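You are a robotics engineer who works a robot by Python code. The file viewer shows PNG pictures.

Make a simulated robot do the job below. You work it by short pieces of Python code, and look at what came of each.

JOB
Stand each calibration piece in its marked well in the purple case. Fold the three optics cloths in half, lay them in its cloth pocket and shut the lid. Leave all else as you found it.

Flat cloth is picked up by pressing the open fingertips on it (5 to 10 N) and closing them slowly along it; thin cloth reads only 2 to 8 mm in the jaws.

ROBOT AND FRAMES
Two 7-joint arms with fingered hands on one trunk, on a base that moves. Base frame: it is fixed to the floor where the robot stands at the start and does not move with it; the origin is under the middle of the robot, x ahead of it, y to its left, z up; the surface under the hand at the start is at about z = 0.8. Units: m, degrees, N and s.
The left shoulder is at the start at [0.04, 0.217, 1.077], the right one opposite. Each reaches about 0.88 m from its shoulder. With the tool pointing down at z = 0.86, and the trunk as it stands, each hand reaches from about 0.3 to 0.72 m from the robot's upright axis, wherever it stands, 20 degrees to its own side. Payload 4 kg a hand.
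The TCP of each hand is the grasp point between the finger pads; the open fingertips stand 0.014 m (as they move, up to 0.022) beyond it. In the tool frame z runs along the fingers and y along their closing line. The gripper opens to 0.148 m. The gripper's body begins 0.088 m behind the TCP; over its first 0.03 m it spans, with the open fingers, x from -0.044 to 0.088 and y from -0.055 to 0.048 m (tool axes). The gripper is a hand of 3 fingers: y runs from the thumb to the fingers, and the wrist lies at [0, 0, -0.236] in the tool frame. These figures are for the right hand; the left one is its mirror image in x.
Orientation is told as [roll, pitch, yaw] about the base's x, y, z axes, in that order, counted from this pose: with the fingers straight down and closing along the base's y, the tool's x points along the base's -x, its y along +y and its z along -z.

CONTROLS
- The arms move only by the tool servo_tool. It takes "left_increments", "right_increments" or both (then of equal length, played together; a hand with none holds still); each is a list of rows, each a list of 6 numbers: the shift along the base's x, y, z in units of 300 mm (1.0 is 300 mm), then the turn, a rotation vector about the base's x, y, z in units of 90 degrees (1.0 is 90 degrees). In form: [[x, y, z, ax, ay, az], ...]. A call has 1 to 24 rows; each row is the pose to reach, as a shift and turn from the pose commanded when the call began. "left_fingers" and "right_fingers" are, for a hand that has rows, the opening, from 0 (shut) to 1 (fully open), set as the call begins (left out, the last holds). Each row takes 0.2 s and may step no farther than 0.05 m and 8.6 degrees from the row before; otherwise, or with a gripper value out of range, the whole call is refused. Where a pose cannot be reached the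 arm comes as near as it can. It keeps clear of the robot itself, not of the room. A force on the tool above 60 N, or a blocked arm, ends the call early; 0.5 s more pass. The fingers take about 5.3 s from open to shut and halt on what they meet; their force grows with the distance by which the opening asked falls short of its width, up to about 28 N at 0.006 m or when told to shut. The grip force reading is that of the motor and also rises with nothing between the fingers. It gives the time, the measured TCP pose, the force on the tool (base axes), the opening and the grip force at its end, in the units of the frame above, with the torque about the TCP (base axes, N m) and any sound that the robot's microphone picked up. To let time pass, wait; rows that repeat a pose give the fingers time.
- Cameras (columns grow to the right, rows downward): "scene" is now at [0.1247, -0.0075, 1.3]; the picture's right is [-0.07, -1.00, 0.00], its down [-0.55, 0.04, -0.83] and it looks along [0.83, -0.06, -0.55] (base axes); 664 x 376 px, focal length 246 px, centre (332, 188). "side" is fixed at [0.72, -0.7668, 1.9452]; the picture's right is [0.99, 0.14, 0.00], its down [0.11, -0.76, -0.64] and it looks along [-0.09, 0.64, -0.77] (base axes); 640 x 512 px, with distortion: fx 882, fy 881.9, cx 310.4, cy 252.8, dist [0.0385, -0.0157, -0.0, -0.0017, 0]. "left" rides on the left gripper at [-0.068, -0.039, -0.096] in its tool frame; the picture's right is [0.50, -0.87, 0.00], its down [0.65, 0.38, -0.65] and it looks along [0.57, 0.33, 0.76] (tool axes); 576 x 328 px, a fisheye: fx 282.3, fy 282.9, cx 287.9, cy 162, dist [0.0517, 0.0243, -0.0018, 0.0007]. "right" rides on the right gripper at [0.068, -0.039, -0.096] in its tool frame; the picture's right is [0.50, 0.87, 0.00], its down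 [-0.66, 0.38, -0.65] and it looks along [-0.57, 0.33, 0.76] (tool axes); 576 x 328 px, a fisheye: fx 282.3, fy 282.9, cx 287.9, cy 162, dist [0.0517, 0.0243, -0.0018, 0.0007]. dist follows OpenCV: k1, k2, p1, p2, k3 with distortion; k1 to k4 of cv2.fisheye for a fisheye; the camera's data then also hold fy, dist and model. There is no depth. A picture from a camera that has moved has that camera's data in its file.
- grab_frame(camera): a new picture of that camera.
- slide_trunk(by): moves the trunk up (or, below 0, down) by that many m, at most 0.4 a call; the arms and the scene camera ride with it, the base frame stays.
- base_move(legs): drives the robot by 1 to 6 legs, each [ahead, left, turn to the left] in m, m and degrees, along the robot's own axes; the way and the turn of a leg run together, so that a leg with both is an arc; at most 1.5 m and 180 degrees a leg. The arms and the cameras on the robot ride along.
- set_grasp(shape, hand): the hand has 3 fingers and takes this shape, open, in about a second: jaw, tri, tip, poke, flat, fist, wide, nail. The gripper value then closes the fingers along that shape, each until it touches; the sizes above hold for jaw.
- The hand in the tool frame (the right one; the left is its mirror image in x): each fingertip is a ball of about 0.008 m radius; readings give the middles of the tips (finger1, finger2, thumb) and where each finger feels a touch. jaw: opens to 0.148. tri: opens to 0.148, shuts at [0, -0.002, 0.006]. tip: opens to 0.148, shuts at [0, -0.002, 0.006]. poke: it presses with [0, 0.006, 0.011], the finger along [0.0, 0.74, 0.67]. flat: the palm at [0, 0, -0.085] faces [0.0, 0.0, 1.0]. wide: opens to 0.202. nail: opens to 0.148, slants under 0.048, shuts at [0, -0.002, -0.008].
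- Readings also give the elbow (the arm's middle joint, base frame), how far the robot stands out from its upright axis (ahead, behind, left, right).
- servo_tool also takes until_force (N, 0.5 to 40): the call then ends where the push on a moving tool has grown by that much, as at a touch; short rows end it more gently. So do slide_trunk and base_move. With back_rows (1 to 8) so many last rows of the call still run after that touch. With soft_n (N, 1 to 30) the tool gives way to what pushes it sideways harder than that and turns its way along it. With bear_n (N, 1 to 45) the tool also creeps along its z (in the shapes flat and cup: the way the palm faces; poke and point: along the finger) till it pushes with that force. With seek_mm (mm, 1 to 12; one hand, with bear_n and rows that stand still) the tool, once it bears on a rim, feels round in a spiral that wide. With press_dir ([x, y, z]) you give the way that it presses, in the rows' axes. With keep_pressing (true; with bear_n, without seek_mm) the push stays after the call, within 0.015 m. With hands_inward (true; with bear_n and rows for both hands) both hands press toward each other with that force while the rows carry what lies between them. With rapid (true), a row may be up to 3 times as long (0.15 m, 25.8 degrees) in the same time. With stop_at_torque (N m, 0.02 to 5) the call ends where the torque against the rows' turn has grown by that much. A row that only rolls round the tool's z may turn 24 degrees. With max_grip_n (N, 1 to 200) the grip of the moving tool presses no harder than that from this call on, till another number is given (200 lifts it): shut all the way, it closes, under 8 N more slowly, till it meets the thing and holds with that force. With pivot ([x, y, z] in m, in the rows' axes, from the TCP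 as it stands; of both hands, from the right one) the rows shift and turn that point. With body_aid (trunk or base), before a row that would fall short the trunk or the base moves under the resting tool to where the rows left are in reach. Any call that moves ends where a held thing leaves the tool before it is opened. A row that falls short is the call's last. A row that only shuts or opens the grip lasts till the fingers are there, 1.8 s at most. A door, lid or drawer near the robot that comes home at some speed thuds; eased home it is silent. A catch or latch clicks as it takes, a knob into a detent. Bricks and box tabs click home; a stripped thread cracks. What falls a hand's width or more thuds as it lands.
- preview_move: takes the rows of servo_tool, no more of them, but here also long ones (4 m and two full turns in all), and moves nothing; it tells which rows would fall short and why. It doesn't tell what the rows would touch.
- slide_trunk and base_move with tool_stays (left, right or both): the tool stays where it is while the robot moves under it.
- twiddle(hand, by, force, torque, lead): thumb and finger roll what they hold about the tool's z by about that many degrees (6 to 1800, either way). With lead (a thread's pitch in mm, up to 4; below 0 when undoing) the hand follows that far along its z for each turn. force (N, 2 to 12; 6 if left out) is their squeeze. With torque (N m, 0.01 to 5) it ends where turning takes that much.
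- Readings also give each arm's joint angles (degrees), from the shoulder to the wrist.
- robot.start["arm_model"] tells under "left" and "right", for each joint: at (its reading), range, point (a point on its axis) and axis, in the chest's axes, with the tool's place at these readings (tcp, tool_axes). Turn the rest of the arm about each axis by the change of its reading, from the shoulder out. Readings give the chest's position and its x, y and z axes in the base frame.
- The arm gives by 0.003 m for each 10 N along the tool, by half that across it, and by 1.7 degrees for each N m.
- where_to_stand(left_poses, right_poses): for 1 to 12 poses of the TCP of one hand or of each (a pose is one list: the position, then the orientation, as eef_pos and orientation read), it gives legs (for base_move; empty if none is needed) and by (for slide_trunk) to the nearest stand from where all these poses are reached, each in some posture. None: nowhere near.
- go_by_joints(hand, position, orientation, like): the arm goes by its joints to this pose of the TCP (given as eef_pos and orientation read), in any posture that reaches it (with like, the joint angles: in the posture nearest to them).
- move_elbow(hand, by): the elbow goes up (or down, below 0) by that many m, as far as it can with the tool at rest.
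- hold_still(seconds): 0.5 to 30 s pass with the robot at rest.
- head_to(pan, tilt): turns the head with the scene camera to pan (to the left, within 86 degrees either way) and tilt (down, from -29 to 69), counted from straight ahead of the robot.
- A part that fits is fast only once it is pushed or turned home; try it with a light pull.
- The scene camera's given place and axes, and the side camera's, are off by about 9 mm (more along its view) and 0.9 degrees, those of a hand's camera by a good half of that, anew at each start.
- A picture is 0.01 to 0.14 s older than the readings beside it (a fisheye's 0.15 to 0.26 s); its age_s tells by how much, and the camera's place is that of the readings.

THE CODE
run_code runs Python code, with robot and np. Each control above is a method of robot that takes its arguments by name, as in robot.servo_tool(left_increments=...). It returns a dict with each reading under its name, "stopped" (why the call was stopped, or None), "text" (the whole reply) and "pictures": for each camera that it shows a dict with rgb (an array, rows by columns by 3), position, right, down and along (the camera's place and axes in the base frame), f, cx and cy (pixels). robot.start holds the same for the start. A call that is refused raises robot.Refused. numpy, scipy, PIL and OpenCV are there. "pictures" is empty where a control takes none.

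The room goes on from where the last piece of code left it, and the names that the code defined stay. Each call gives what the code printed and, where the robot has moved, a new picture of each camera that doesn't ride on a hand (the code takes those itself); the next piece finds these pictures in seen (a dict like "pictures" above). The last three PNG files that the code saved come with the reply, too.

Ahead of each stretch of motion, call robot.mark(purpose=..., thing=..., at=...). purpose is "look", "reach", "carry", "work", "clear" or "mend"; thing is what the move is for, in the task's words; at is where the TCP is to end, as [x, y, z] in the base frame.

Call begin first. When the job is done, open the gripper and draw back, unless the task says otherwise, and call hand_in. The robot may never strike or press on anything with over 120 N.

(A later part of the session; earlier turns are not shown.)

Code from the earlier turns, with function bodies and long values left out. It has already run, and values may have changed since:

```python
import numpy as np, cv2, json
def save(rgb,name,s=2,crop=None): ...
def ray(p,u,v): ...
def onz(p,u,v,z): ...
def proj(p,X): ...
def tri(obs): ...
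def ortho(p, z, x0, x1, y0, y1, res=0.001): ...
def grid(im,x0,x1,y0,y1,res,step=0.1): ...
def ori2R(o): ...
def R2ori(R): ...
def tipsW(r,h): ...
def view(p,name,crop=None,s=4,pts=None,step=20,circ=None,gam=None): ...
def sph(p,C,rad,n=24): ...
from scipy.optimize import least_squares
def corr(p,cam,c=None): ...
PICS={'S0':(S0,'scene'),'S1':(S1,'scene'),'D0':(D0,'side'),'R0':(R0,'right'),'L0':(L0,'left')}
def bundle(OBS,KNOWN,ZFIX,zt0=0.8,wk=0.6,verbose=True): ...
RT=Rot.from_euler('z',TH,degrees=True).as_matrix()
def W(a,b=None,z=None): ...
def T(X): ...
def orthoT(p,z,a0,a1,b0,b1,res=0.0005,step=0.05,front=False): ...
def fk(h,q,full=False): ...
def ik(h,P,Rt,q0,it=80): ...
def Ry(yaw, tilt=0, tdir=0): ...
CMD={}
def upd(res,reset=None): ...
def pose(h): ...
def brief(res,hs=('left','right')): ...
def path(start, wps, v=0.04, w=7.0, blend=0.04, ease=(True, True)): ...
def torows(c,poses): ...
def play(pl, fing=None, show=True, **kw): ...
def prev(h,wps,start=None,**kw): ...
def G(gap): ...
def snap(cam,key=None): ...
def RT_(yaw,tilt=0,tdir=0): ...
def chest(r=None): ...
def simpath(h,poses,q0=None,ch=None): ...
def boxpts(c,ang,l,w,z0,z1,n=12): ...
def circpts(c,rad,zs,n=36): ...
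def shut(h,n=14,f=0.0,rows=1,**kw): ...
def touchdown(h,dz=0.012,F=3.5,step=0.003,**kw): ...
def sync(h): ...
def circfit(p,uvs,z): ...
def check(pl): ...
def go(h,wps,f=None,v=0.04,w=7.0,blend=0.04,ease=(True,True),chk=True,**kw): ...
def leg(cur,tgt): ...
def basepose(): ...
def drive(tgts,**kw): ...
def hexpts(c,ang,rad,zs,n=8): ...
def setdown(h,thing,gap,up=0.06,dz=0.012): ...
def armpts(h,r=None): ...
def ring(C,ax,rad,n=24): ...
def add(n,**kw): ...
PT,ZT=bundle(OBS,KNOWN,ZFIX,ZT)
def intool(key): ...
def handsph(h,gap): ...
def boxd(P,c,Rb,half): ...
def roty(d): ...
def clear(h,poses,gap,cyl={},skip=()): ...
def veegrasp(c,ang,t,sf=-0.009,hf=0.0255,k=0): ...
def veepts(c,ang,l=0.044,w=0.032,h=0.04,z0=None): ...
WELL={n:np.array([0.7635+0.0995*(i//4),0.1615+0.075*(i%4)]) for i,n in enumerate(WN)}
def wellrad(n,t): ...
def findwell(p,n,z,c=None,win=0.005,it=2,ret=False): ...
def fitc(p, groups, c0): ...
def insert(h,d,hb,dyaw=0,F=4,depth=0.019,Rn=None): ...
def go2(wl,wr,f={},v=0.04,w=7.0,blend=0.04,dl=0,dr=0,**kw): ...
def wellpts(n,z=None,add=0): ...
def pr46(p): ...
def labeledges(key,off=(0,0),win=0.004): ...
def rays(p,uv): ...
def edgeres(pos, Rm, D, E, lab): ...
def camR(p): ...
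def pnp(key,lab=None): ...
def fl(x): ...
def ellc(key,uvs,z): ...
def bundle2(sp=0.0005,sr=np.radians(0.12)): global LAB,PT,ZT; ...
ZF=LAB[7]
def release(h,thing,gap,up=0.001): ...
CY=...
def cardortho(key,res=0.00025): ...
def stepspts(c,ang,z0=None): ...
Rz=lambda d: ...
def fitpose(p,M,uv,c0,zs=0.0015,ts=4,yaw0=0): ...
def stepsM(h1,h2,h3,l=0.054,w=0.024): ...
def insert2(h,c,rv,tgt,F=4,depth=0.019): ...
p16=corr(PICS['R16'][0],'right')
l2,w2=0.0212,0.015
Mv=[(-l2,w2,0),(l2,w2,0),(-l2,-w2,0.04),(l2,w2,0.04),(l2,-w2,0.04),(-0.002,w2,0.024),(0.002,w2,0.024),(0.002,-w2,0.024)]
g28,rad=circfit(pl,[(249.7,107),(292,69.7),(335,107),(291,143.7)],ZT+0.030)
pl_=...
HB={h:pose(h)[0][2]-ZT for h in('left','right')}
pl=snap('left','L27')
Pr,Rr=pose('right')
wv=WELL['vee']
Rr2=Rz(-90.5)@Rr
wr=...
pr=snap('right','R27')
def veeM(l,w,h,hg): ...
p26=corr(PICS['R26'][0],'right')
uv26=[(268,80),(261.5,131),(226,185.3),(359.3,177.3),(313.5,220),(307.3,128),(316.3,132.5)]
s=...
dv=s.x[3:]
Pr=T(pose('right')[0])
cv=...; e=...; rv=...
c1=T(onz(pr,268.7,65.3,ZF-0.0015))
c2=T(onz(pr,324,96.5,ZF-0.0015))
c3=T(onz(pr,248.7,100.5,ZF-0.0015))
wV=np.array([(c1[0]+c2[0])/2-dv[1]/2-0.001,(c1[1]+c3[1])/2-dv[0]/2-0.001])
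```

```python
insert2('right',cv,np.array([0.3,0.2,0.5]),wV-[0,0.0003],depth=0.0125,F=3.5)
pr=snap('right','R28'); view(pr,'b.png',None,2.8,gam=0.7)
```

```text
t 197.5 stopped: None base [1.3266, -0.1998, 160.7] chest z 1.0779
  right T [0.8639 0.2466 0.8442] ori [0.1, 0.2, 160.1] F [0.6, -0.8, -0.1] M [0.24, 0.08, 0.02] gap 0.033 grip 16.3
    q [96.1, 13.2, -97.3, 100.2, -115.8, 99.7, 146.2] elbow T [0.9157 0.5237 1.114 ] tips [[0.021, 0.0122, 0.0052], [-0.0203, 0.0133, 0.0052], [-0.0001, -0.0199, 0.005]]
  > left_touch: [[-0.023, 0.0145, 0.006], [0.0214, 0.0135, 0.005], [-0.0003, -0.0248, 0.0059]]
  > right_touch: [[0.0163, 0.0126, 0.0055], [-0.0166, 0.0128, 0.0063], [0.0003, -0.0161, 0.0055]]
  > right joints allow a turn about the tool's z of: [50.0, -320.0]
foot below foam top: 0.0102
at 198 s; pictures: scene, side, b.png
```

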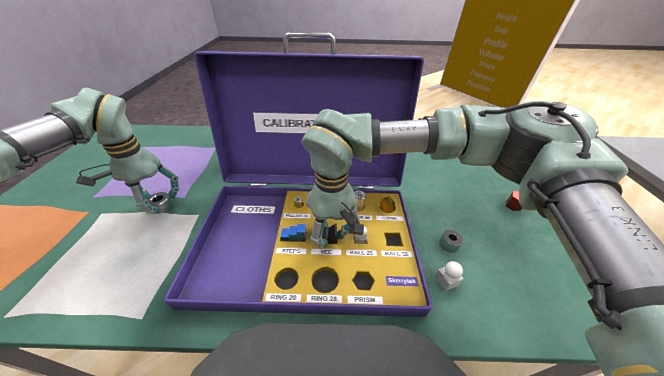

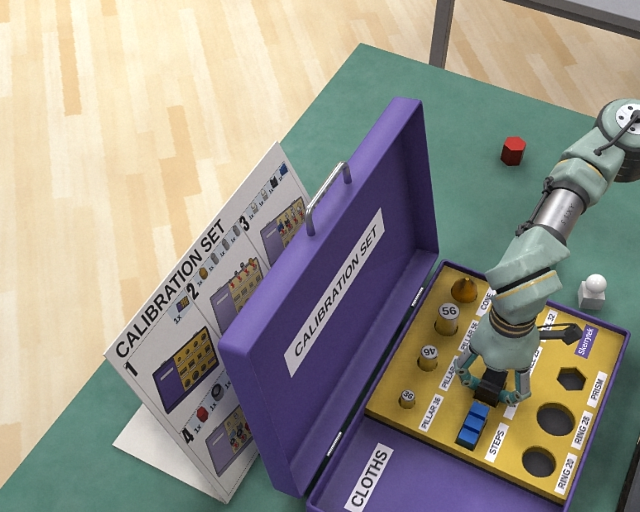

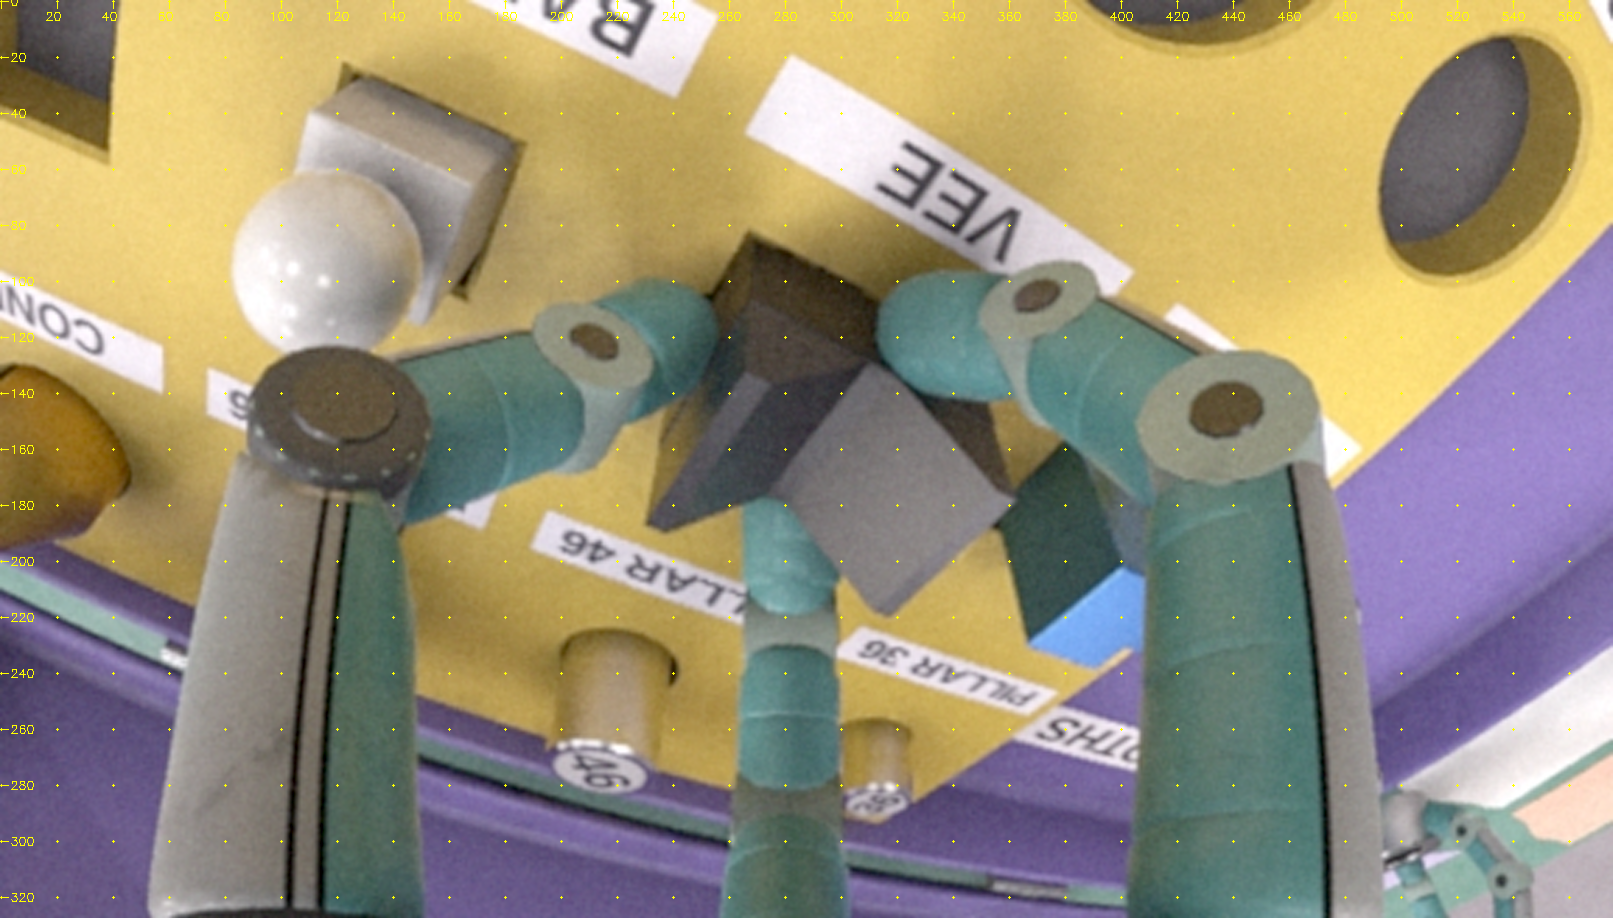

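```python
p12=corr(PICS['R12'][0],'right')
A=[T(onz(p16,*uv,ZT+z)) for uv,z in [((547,139.5),0),((524.5,145.5),0),((518,166),0),((563.5,156),0.03),((539,164),0.03),((533,186),0.03)]]; print(np.array(A))
A=np.array(A); an=[np.degrees(np.arctan2(*(A[j]-A[i])[1::-1]))%90 for i,j in[(0,1),(1,2),(3,4),(4,5)]]; print(an); a32=np.mean(an)
sync('right'); P,R=CMD['right']
robot.mark(purpose='clear',thing='vee calibration piece',at=list(P+[0,0,0.06]))
play({'right':[(P+W(0,-0.0008,0.0005),R)]},{'right':G(0.043)})
CY['vee']=(*WELL['vee'],0.022,0.854)
g32=T(PT['ball32'])[:2]; CY.pop('ball32')
y32=240+(a32 if a32<45 else a32-90); print(y32)
P,R=pose('right')
wr=[(P+W(0,-0.004,0.02),R),(P+W(0,-0.004,0.06),R),(W(0.92,0.42,0.915),RT_((180+y32)/2+10)),(W(*g32,0.905),RT_(y32))]
print(clear('right',path(pose('right'),wr,blend=0.02)[2:],0.043,CY))
robot.mark(purpose='reach',thing='ball 32 calibration piece',at=list(W(*g32,0.85)))
go('right',wr[:2],v=0.025,ease=(True,False),show=False)
go('right',wr[2:],f=G(0.052),ease=(False,True))
pr=snap('right','R29'); view(pr,'a.png',(200,20,360,160),7,np.vstack([proj(pr,boxpts(g32,a32,0.034,0.034,ZT,ZT+0.03)),sph(pr,W(*g32,0.8438),0.016)]),step=10)
```

```text
[[0.9554 0.5119 0.7975]
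 [0.9249 0.5023 0.7975]
 [0.9343 0.4728 0.7975]
 [0.9537 0.5134 0.8275]
 [0.9227 0.5022 0.8275]
 [0.9375 0.4705 0.8275]]
[np.float64(17.57529595362803), np.float64(17.695640226934955), np.float64(19.87996949535966), np.float64(25.068748614848175)]
t 198.9 stopped: None base [1.3266, -0.1998, 160.7] chest z 1.0779
  right T [0.8644 0.2465 0.8439] ori [0.2, 0.2, 160.1] F [0.2, -0.3, 3.0] M [0.13, 0.02, 0.0] gap 0.0445 grip 0.0
    q [96.1, 13.2, -97.3, 100.2, -115.9, 99.7, 146.2] elbow T [0.9151 0.5224 1.113 ] tips [[0.0257, 0.0161, 0.0049], [-0.0253, 0.0154, 0.005], [-0.0004, -0.0261, 0.0049]]
  > left_touch: [[-0.0226, 0.0136, 0.0061], [0.022, 0.0143, 0.0056], [-0.0003, -0.025, 0.0058]]
  > right_touch: [[0.0263, 0.0102, 0.0134], [-0.0258, 0.0113, 0.0147], [-0.0022, -0.0277, 0.0137]]
  > right joints allow a turn about the tool's z of: [50.0, -320.0]
260.0549135726927
{'lid': (0.1289, 21), 'card': (0.2419, 17), 'case': (0.0577, 26), 'table': (0.093, 0), 'ring28': (0.4193, 21), 'p36': (0.1027, 17), 'p46': (0.0687, 17), 'prism': (0.2746, 47), 'p56': (0.0819, 15), 'cone': (0.0927, 30), 'ring20': (0.0763, 26), 'ball25': (0.0233, 26), 'stepsT': (0.0594, 13), 'vee': (0.0368, 13)}
t 203.8 stopped: None base [1.3266, -0.1998, 160.7] chest z 1.0782
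  right T [0.9461 0.4907 0.9043] ori [0.1, 0.2, -119.4] F [-0.1, -0.9, -0.1] M [0.16, 0.0, 0.01] gap 0.0522 grip 0.1
    q [114.8, 54.1, -107.7, 130.7, -108.2, 99.7, 53.0] elbow T [1.0558 0.7483 1.17  ] tips [[0.0287, 0.0169, 0.006], [-0.0299, 0.0172, 0.0063], [0.0001, -0.0334, 0.0059]]
  > left_touch: [[-0.0228, 0.0137, 0.0053], [0.0229, 0.0137, 0.0044], [0.0008, -0.025, 0.0058]]
  > right joints allow a turn about the tool's z of: [120.0, -220.0]
at 204 s; pictures: scene, side, a.png
```

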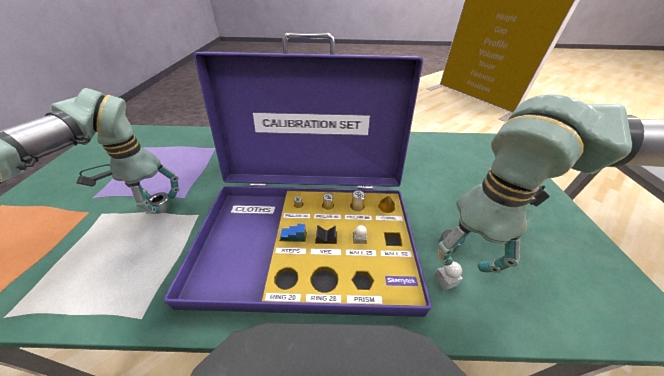

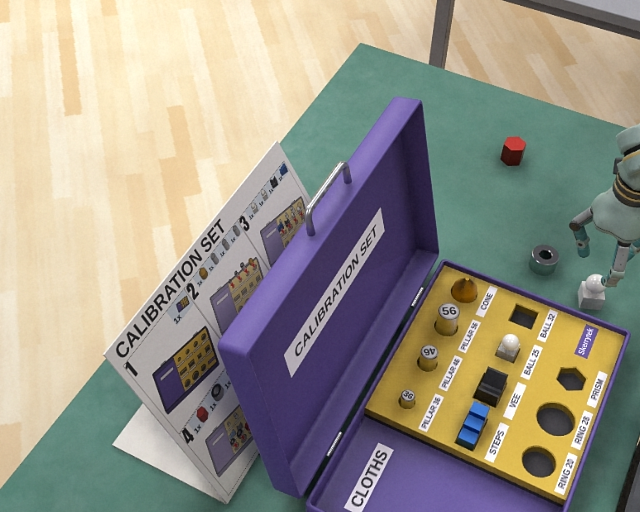

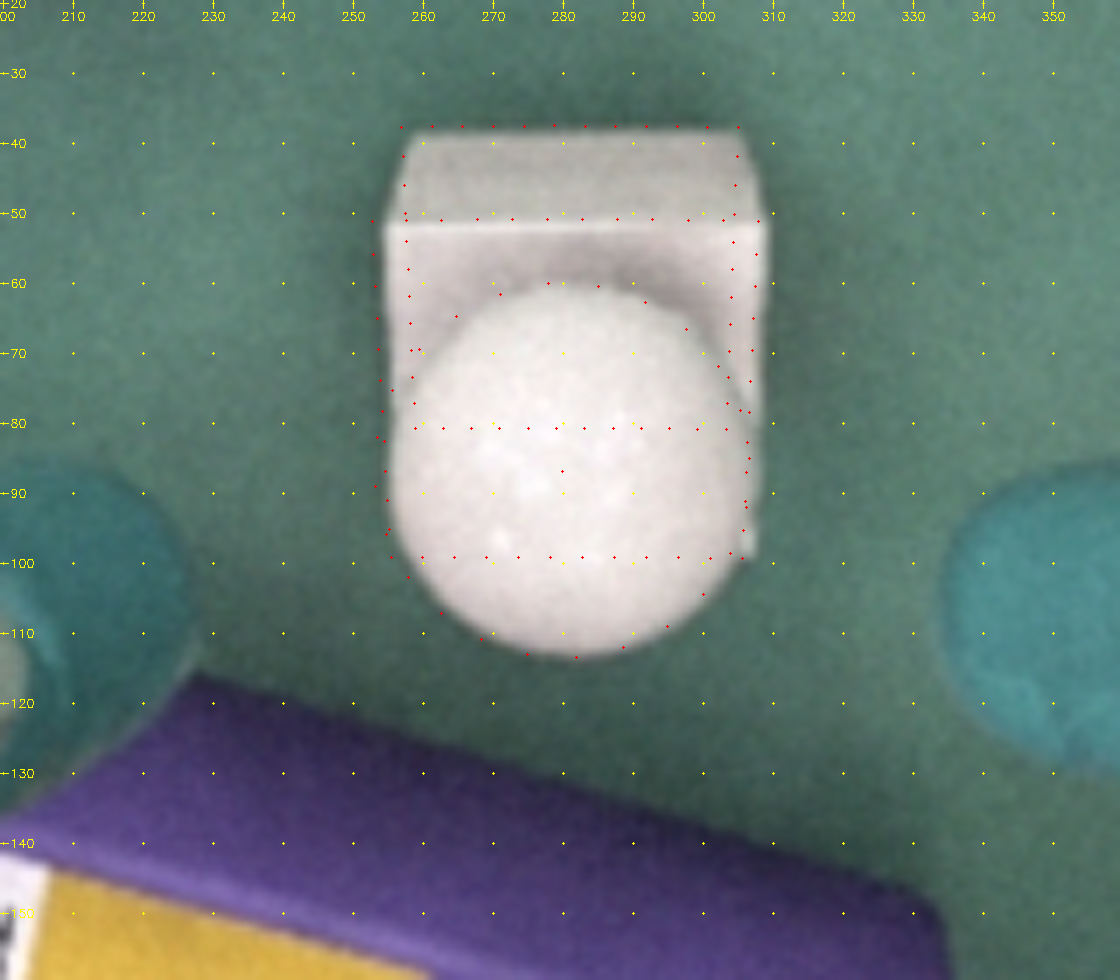

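```python
g32=T(onz(pr,281.2,86.8,0.8438))[:2]; print(g32)
go('right',[(W(*g32,0.8497),RT_(y32))],v=0.022,show=False)
shut('right',14,rows=3); HB['right']=pose('right')[0][2]-ZT
snap('right','R30')
P,R=pose('right'); wb=WELL['ball32']; R2=Rz(-a32)@R
wr=[(P+[0,0,0.06],R),(W(wb[0]+0.01,wb[1]+0.012,0.91),R2),(W(wb[0],wb[1]+0.002,ZF+HB['right']+0.010),R2)]
print(clear('right',path(pose('right'),wr,blend=0.025),0.032,CY))
robot.mark(purpose='carry',thing='ball 32 calibration piece',at=list(W(*wb,ZF+HB['right']-0.016)))
go('right',wr,blend=0.02,v=0.03)
pr=snap('right','R31'); view(pr,'b.png',(210,35,350,190),8,proj(pr,wellpts('ball32')),step=10)
```

```text
[0.9464 0.4915]
t 207.2 stopped: None base [1.3266, -0.1998, 160.7] chest z 1.0782
  right T [0.9461 0.4915 0.8497] ori [0.1, 0.2, -119.4] F [-0.1, -0.6, 0.3] M [0.1, 0.0, 0.01] gap 0.0272 grip 9.6
    q [107.3, 54.3, -110.1, 132.0, -115.1, 94.5, 57.3] elbow T [1.0459 0.7491 1.139 ] tips [[0.0181, 0.0101, 0.0063], [-0.019, 0.011, 0.006], [-0.0004, -0.0214, 0.0063]]
  > left_mean force: [-0.41, -0.17, -0.18]
  > left_touch: [[-0.0221, 0.0137, 0.0044], [0.0221, 0.0141, 0.0045], [-0.0002, -0.0254, 0.0063]]
  > right_mean force: [-0.1, -0.53, 0.44]
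  > right_touch: [[0.0135, 0.0076, 0.0041], [-0.015, 0.0074, 0.0045], [-0.001, -0.0153, 0.0039]]
  > right joints allow a turn about the tool's z of: [120.0, -230.0]
{'lid': (0.1186, 34), 'card': (0.2401, 30), 'case': (0.0377, 15), 'table': (0.056, 13), 'ring28': (0.5223, 21), 'p36': (0.1939, 21), 'p46': (0.1306, 18), 'prism': (0.2545, 47), 'p56': (0.0837, 17), 'cone': (0.0476, 30), 'ring20': (0.0506, 29), 'ball25': (0.0298, 17), 'stepsT': (0.1468, 21), 'vee': (0.0896, 17)}
t 209.6 stopped: None base [1.3266, -0.1998, 160.7] chest z 1.0782
  right T [0.8642 0.3892 0.8914] ori [-0.2, -0.1, -139.5] F [0.1, -0.8, -1.4] M [0.14, 0.03, 0.02] gap 0.0275 grip 13.9
    q [106.9, 34.2, -103.4, 111.8, -108.6, 97.6, 75.7] elbow T [0.9687 0.6496 1.165 ] tips [[0.0169, 0.0101, 0.0047], [-0.0181, 0.0106, 0.0051], [-0.0004, -0.0214, 0.0063]]
  > left_touch: [[-0.0234, 0.0143, 0.0047], [0.0236, 0.0133, 0.0049], [0.0001, -0.0251, 0.0066]]
  > right_touch: [[0.0128, 0.0076, 0.0044], [-0.0145, 0.0087, 0.0045], [0.001, -0.0162, 0.0038]]
  > right joints allow a turn about the tool's z of: [100.0, -250.0]
at 210 s; pictures: scene, side, b.png
```

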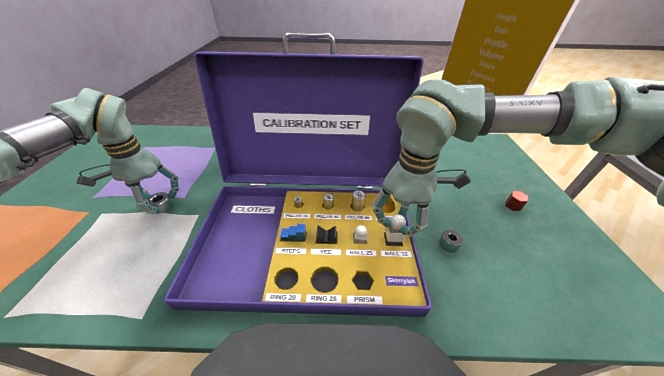

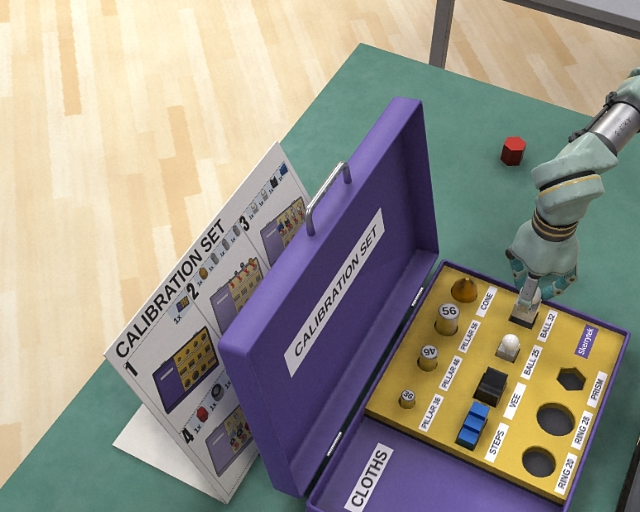

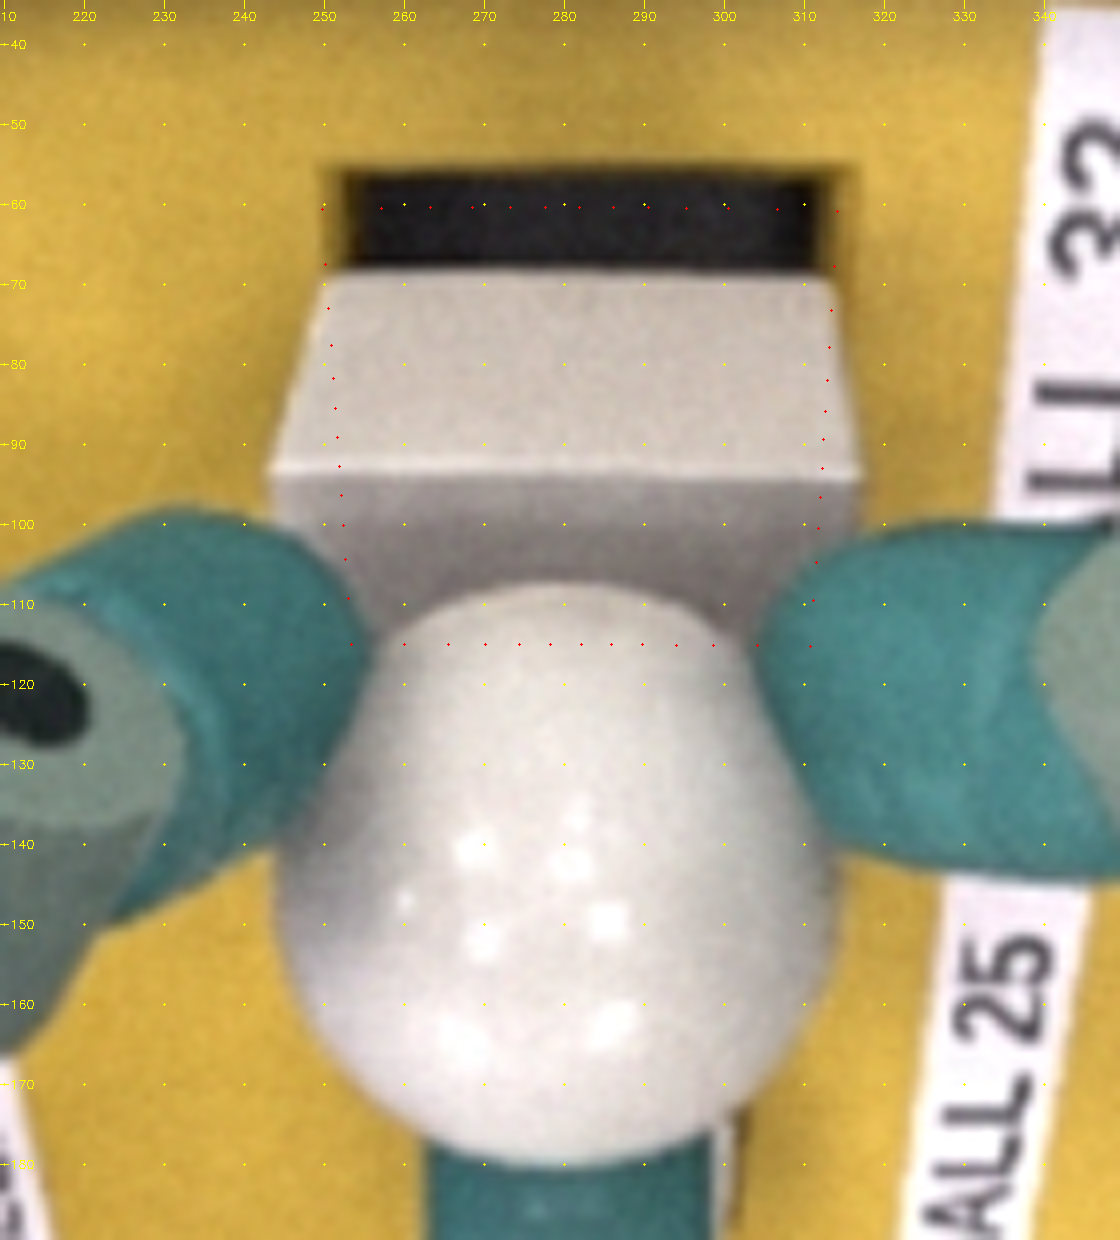

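```python
print(WELL); print(PT); print(HB)
view(pr,'r31.png',(200,20,380,200),5)
```

```text
{'p36': array([0.7653, 0.1628]), 'p46': array([0.7652, 0.2378]), 'p56': array([0.7656, 0.3122]), 'cone': array([0.7658, 0.3872]), 'steps': array([0.864 , 0.1627]), 'vee': array([0.8643, 0.2378]), 'ball25': array([0.8647, 0.3124]), 'ball32': array([0.8645, 0.3873]), 'ring20': array([0.9631, 0.1625]), 'ring28': array([0.9634, 0.2373]), 'prism': array([0.9636, 0.312 ])}
{'tabNL': array([0.6151, 0.7709, 0.7972]), 'tabFR': array([ 0.7895, -0.984 ,  0.7975]), 'tabFL': array([1.3311, 0.5175, 0.7976]), 'p56': array([0.8183, 0.3159, 0.8528]), 'p46': array([ 0.3367, -0.1604,  0.8438]), 'p36': array([0.618 , 0.2176, 0.8328]), 'prism': array([0.6065, 0.3185, 0.8374]), 'ball25': array([0.6939, 0.2789, 0.8404]), 'cardTL': array([0.545 , 0.1677, 1.063 ]), 'cardTR': array([ 0.4035, -0.2279,  1.0627]), 'footR': array([ 0.365 , -0.2137,  0.8009]), 'footL': array([0.507 , 0.1817, 0.8003]), 'w_nr': array([ 0.6255, -0.5849,  0.7995]), 'w_fr': array([ 0.8642, -0.6685,  0.7995]), 'w_nl': array([ 0.7061, -0.3494,  0.7994]), 'w_fl': array([ 0.9444, -0.4323,  0.7992]), 'o_nl': array([ 0.6107, -0.6172,  0.7994]), 'o_fl': array([ 0.8409, -0.7211,  0.7995]), 'o_fr': array([ 0.7409, -0.9502,  0.7995]), 'o_nr': array([ 0.5104, -0.8462,  0.7995]), 'v_fl': array([ 0.6269, -0.3914,  0.7993]), 'v_fr': array([ 0.5515, -0.6291,  0.7994]), 'v_nr': array([ 0.3119, -0.5514,  0.7996]), 'v_nl': array([ 0.387 , -0.3123,  0.7995]), 'ring28': array([ 0.3055, -0.4089,  0.8278]), 'st1': array([ 0.2914, -0.3017,  0.845 ]), 'st2': array([ 0.2886, -0.3249,  0.8454]), 'st3': array([ 0.3446, -0.3076,  0.8289]), 'lab1': array([ 0.6045, -0.1622,  1.009 ]), 'lab2': array([ 0.6136, -0.1651,  0.9613]), 'lab3': array([0.7025, 0.1098,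 1.0085]), 'hdlR': array([ 0.6301, -0.0712,  1.1415]), 'hdlL': array([0.6641, 0.0224, 1.1422]), 'lidL': array([0.7098, 0.2044, 1.1339]), 'lidR': array([ 0.5511, -0.2422,  1.1342]), 'coneT': array([ 0.6256, -0.3552,  0.8505]), 'ring20': array([0.9816, 0.2106, 0.8261]), 'ps1': array([0.9447, 0.4428, 0.8403]), 'ps2': array([0.9251, 0.4495, 0.8323]), 've_nb': array([0.7316, 0.2041, 0.7977]), 've_nt': array([0.7304, 0.2043, 0.8396]), 've_ft': array([0.7619, 0.1744, 0.8384]), 've_g': array([0.747 , 0.1891, 0.8219]), 've_nb2': array([0.7126, 0.1813, 0.7979]), 'p46h': array([ 0.3374, -0.1597,  0.8431]), 'p36h': array([0.6176, 0.2187, 0.8333]), 'prismh': array([0.6068, 0.3196, 0.8374]), 'ball32': array([1.0554, 0.1473, 0.8438]), 'ball25s': array([0.9064, 0.3707, 0.8403])}
{'left': np.float64(0.028572324307591268), 'right': np.float64(0.05217232430759133)}
at 210 s; pictures: r31.png
```

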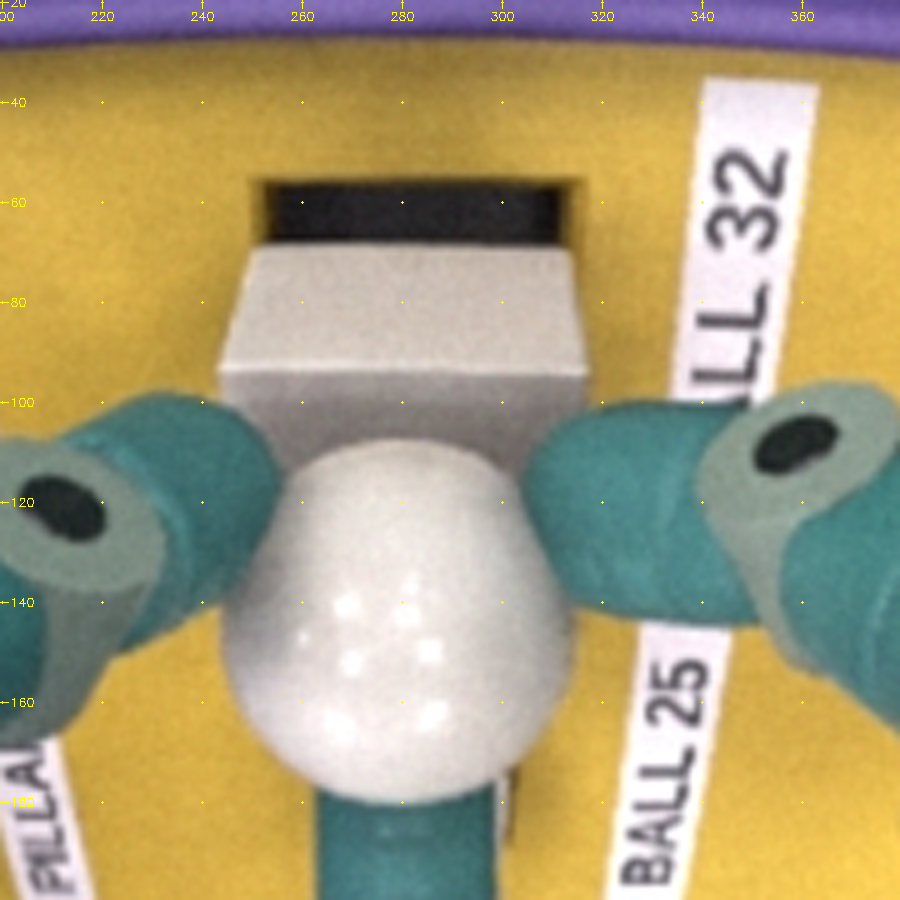

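```python
h=0.017
Pr=T(pose('right')[0]); print(Pr)
wb=WELL['ball32']
Mb=[(-h,h,0),(h,h,0),(-h,h,.03),(h,h,.03),(0,0,.046)]
uv=[(250,68),(313.5,68.7),(243,92.7),(317.3,93.7),(279.5,143.7)]
c,rv,e=fitpose(pr,Mb,uv,np.r_[wb,Pr[2]-HB['right']+0.001]); print(c,rv,e)
o1=T(onz(pr,249.3,54.7,ZF)); o2=T(onz(pr,317,55,ZF)); i1=T(onz(pr,283,55.8,ZF-0.0015))
print(o1,o2,i1)
tg=np.array([(o1[0]+o2[0])/2,i1[1]-0.018]); print(tg, tg-c[:2])
```

```text
[0.8642 0.3892 0.8914]
[0.8644 0.3883 0.8396] [-0.324  -0.1347 -0.3902] [ 0.4  0.  -0.5 -0.  -0.1 -0.1  0.4 -0.2 -0.2  0.3]
[0.8459 0.4094 0.829 ] [0.8844 0.4094 0.829 ] [0.8651 0.4081 0.8275]
[0.8651 0.3901] [0.0007 0.0017]
at 210 s; pictures: none, as the robot has not moved
```

```python
robot.mark(purpose='carry',thing='ball 32 calibration piece',at=list(W(0.865,0.3905,ZF+HB['right']-0.016)))
res=insert2('right',c,rv*np.array([0.5,0.5,1]),(0.865,0.3897))
pr=snap('right','R32'); view(pr,'r32.png',(200,20,380,200),4)
```

```text
t 211.8 stopped: None base [1.3266, -0.1998, 160.7] chest z 1.0782
  right T [0.8654 0.3899 0.8624] ori [-0.2, -0.1, -139.0] F [0.0, -0.7, 0.8] M [0.13, -0.03, 0.01] gap 0.0275 grip 14.5
    q [103.7, 34.3, -104.4, 112.7, -111.3, 95.1, 77.4] elbow T [0.9652 0.6505 1.147 ] tips [[0.0169, 0.0101, 0.0047], [-0.0181, 0.0106, 0.0051], [0.0008, -0.0206, 0.0051]]
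  > left_touch: [[-0.0231, 0.0141, 0.0047], [0.0236, 0.0135, 0.0042], [0.0002, -0.0249, 0.0057]]
  > right_touch: [[0.0131, 0.0076, 0.0028], [-0.0138, 0.0085, 0.0028], [-0.0005, -0.0162, 0.005]]
  > right joints allow a turn about the tool's z of: [130.0, -250.0]
foot below foam top: 0.0184
at 212 s; pictures: scene, side, r32.png
```

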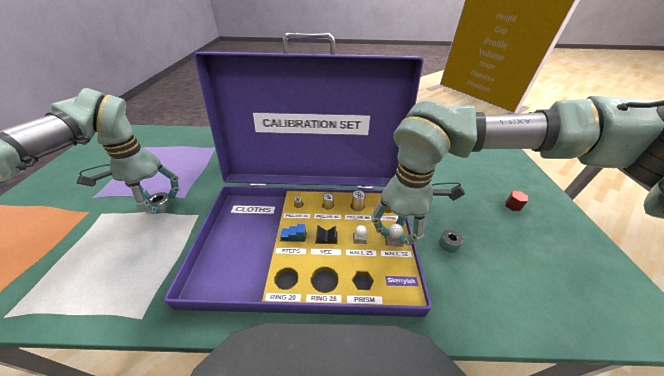

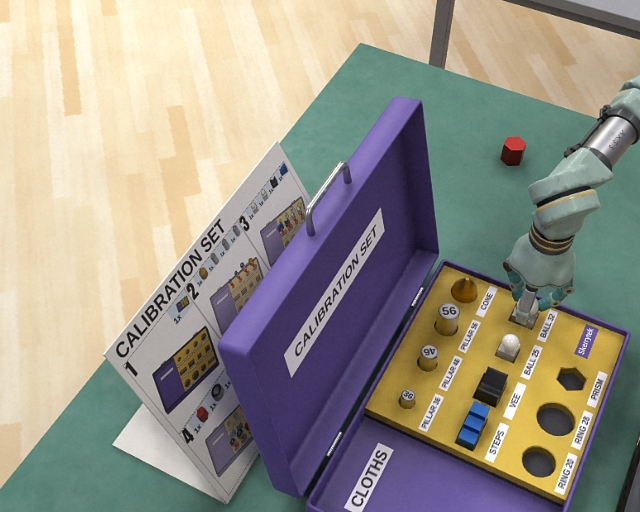

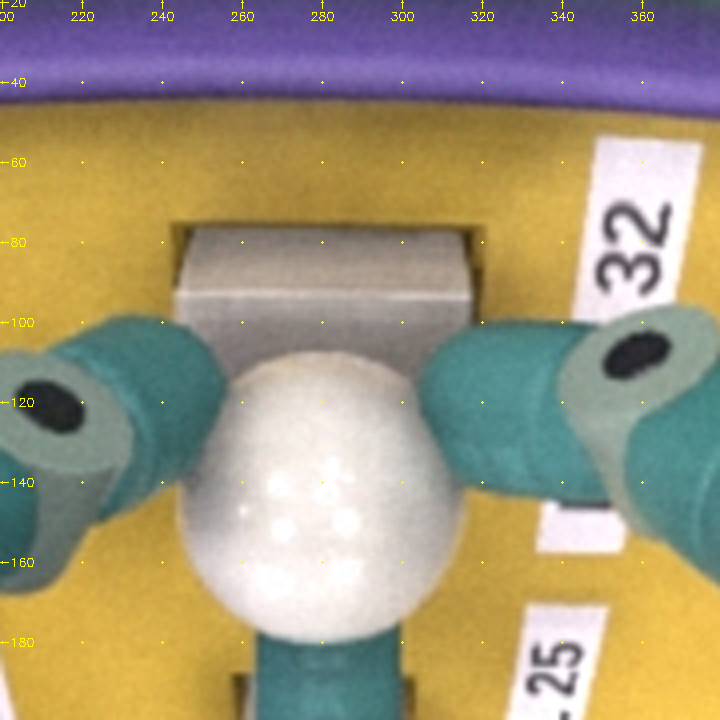

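```python
CY['ball32']=(0.865,0.388,0.016,0.875); CY['ball32c']=(0.865,0.388,0.024,0.843)
sync('left'); sync('right')
Pl,Rl=CMD['left']; Pr_,Rr=CMD['right']
for yl in (345,360):
    wl=[(Pl+[0,0,0.075],Rl),(W(0.955,0.12,0.905),RT_(yl)),(W(0.9636,0.2380,0.895),RT_(yl)),(W(0.9636,0.2380,ZF+HB['left']+0.010),RT_(yl))]
    pl=path(CMD['left'],wl)
    try: check({'left':pl}); print(yl,'ok')
    except Exception as e: print(yl,str(e)[:500])
    print(clear('left',pl[3:]+[(W(0.9636,0.2375,0.8435),RT_(yl))],0.066,{k:v for k,v in CY.items() if k!='ring28'}))
for yr in (180,210,240,270):
    wr=[(Pr_+[0,0,0.045],Rr),(W(0.855,0.5262,0.90),RT_(yr)),(W(0.855,0.5262,0.827),RT_(yr)),(W(0.86,0.5262,0.92),RT_(yr)),(W(0.9634,0.30,0.92),RT_(yr)),(W(0.9634,0.1625,0.89),RT_(yr)),(W(0.9634,0.1625,0.8435),RT_(yr))]
    pl=path(CMD['right'],wr)
    t=robot.preview_move(right_increments=torows(CMD['right'],wr))['text']; print(yr,t[:400])
    print(clear('right',[wr[2]],0.07,{k:v for k,v in CY.items() if k!='ring20'}))
    print(clear('right',[wr[-1]],0.06,{**{k:v for k,v in CY.items() if k!='ring20'},'r28':(0.9636,0.2375,0.026,0.843)}))
```

```text
345 ok
{'lid': (0.0745, 8), 'card': (0.1694, 4), 'case': (-0.004, 0), 'table': (0.0315, 0), 'p36': (0.1275, 4), 'p46': (0.1377, 8), 'prism': (0.474, 8), 'p56': (0.1302, 8), 'cone': (0.157, 8), 'ring20': (0.2266, 7), 'ball25': (0.0421, 7), 'stepsT': (0.0522, 0), 'vee': (0.0388, 4), 'ball32': (0.0926, 8), 'ball32c': (0.0921, 6)}
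360 ok
{'lid': (0.073, 8), 'card': (0.1683, 4), 'case': (-0.004, 0), 'table': (0.0315, 0), 'p36': (0.127, 4), 'p46': (0.1255, 8), 'prism': (0.4819, 8), 'p56': (0.124, 8), 'cone': (0.1568, 8), 'ring20': (0.236, 7), 'ball25': (0.0419, 7), 'stepsT': (0.0473, 0), 'vee': (0.0256, 4), 'ball32': (0.1002, 8), 'ball32c': (0.0987, 5)}
180 every row is in reach
right fingertips at the last pose, as now bent (base frame): [[0.975, -0.183, 0.838], [0.942, -0.172, 0.838], [0.969, -0.148, 0.838]]
{'lid': (0.1083, 21), 'card': (0.2431, 20), 'case': (0.056, 4), 'table': (0.015, 0), 'ring28': (0.6632, 21), 'p36': (0.3122, 21), 'p46': (0.2344, 21), 'prism': (0.1755, 34), 'p56': (0.1576, 21), 'cone': (0.0819, 21), 'ball25': (0.1627, 8), 'stepsT': (0.2929, 8), 'vee': (0.227, 8), 'ball32': (0.0868, 8), 'ball32c': (0.0811, 5)}
{'lid': (0.2011, 21), 'card': (0.3012, 20), 'case': (-0.004, 0), 'table': (0.0315, 0), 'ring28': (0.3374, 21), 'p36': (0.1314, 21), 'p46': (0.1565, 21), 'prism': (0.5443, 34), 'p56': (0.1891, 34), 'cone': (0.2261, 34), 'ball25': (0.1097, 34), 'stepsT': (0.0423, 19), 'vee': (0.0684, 31), 'ball32': (0.1641, 34), 'ball32c': (0.1615, 34), 'r28': (-0.0044, 28)}
210 every row is in reach
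right fingertips at the last pose, as now bent (base frame): [[0.981, -0.174, 0.838], [0.947, -0.182, 0.838], [0.959, -0.147, 0.838]]
{'lid': (0.1189, 21), 'card': (0.2481, 19), 'case': (0.0356, 17), 'table': (0.015, 0), 'ring28': (0.6426, 21), 'p36': (0.2932, 21), 'p46': (0.2165, 21), 'prism': (0.1641, 34), 'p56': (0.1418, 21), 'cone': (0.0716, 21), 'ball25': (0.1399, 21), 'stepsT': (0.2698, 21), 'vee': (0.2041, 21), 'ball32': (0.065, 21), 'ball32c': (0.0608, 19)}
{'lid': (0.2226, 20), 'card': (0.3212, 17), 'case': (-0.004, 0), 'table': (0.0315, 0), 'ring28': (0.3281, 21), 'p36': (0.1562, 32), 'p46': (0.1463, 34), 'prism': (0.5399, 34), 'p56': (0.1662, 34), 'cone': (0.2097, 34), 'ball25': (0.096, 34), 'stepsT': (0.0531, 31), 'vee': (0.0447, 31), 'ball32': (0.1581, 34), 'ball32c': (0.1557, 34), 'r28': (0.0068, 29)}
240 every row is in reach
right fingertips at the last pose, as now bent (base frame): [[0.982, -0.164, 0.838], [0.956, -0.188, 0.838], [0.949, -0.152, 0.838]]
{'lid': (0.1452, 19), 'card': (0.269, 17), 'case': (0.0282, 17), 'table': (0.015, 0), 'ring28': (0.6383, 21), 'p36': (0.2925, 21), 'p46': (0.2181, 21), 'prism': (0.1715, 47), 'p56': (0.1475, 21), 'cone': (0.0861, 21), 'ball25': (0.1269, 21), 'stepsT': (0.259, 21), 'vee': (0.1926, 21), 'ball32': (0.048, 21), 'ball32c': (0.0454, 19)}
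{'lid': (0.2011, 34), 'card': (0.3012, 33), 'case': (-0.004, 0), 'table': (0.0315, 0), 'ring28': (0.3371, 21), 'p36': (0.1312, 34), 'p46': (0.1299, 34), 'prism': (0.5209, 47), 'p56': (0.1608, 34), 'cone': (0.2121, 34), 'ball25': (0.1049, 34), 'stepsT': (0.0274, 32), 'vee': (0.0383, 32), 'ball32': (0.1502, 47), 'ball32c': (0.1602, 47), 'r28': (0.0297, 2)}
270 every row is in reach
right fingertips at the last pose, as now bent (base frame): [[0.978, -0.155, 0.838], [0.967, -0.188, 0.838], [0.943, -0.161, 0.838]]
{'lid': (0.1211, 34), 'card': (0.2565, 31), 'case': (0.0356, 17), 'table': (0.015, 0), 'ring28': (0.6517, 21), 'p36': (0.3103, 21), 'p46': (0.2384, 21), 'prism': (0.1558, 47), 'p56': (0.1716, 21), 'cone': (0.1098, 34), 'ball25': (0.1363, 21), 'stepsT': (0.2679, 21), 'vee': (0.2017, 21), 'ball32': (0.0582, 21), 'ball32c': (0.0546, 19)}
{'lid': (0.1933, 34), 'card': (0.2935, 34), 'case': (-0.004, 0), 'table': (0.0315, 0), 'ring28': (0.3608, 21), 'p36': (0.1207, 34), 'p46': (0.1341, 34), 'prism': (0.5141, 47), 'p56': (0.1538, 47), 'cone': (0.1909, 47), 'ball25': (0.0942, 47), 'stepsT': (0.0217, 32), 'vee': (0.0548, 31), 'ball32': (0.1413, 47), 'ball32c': (0.1523, 47), 'r28': (0.0066, 3)}
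at 212 s; pictures: scene, side
```

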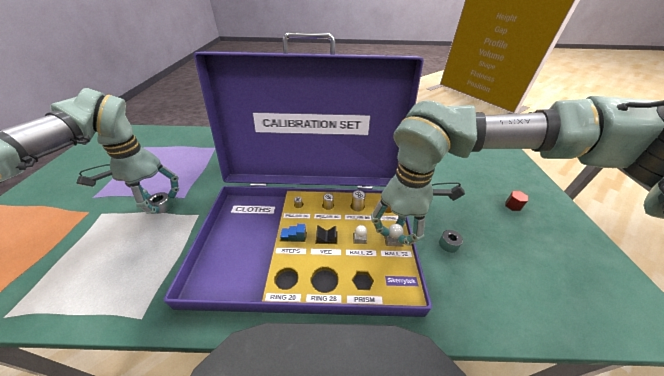

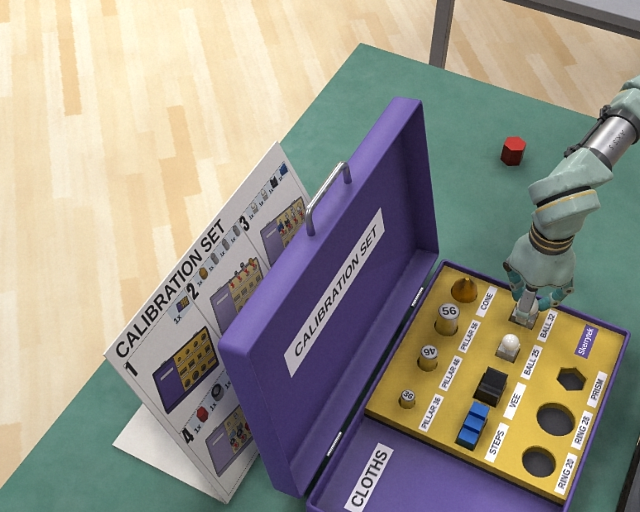

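```python
Pr_,Rr=release('right','ball 32 calibration piece',0.050)
sync('left'); Pl,Rl=CMD['left']
robot.mark(purpose='carry',thing='ring 28 calibration piece (right hand reaches for ring 20)',at=list(W(0.9636,0.2382,ZF+HB['left']+0.010)))
wl=[(Pl+[0,0,0.07],Rl),(W(0.955,0.12,0.905),RT_(345)),(W(0.9636,0.2382,0.895),RT_(345)),(W(0.9636,0.2382,ZF+HB['left']+0.010),RT_(345))]
wr=[(Pr_+[0,0,0.045],Rr),(W(0.855,0.5275,0.905),RT_(240)),(W(0.855,0.5275,0.862),RT_(240))]
res=go2(wl,wr,{'right':G(0.066)},v=0.04,blend=0.035)
pl_=snap('left','L33'); pr=snap('right','R33')
view(pl_,'l33.png',(190,0,390,200),4.5,gam=0.7); view(pr,'r33.png',(190,20,390,220),4.5,gam=0.7)
```

```text
rows 17 least hand distance 0.309
t 217.5 stopped: None base [1.3266, -0.1998, 160.7] chest z 1.0784
  left T [0.9631 0.2382 0.8682] ori [0.0, -0.1, -34.4] F [0.3, 0.3, -3.1] M [-0.05, 0.06, 0.01] gap 0.0467 grip 16.5
    q [91.0, 16.2, -85.5, 122.5, -124.7, 114.5, 143.3] elbow T [ 0.9195 -0.0383  1.088 ] tips [[-0.027, 0.0146, 0.0051], [0.0274, 0.015, 0.0042], [-0.0001, -0.0297, 0.0057]]
  right T [0.8546 0.5283 0.8625] ori [-0.2, -0.1, -139.5] F [0.2, -1.1, 0.0] M [0.18, 0.05, 0.0] gap 0.0662 grip 0.1
    q [108.0, 52.0, -110.9, 111.0, -111.3, 95.6, 57.7] elbow T [1.0366 0.7394 1.145 ] tips [[0.0361, 0.0209, 0.0057], [-0.0349, 0.0198, 0.006], [0.0004, -0.0414, 0.0059]]
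  > left_touch: [[-0.0233, 0.0137, 0.0052], [0.0234, 0.0125, 0.0048], [0.0002, -0.0247, 0.0051]]
  > left joints allow a turn about the tool's z of: [320.0, -60.0]
  > right joints allow a turn about the tool's z of: [120.0, -230.0]
at 217 s; pictures: scene, side, l33.png, r33.png
```

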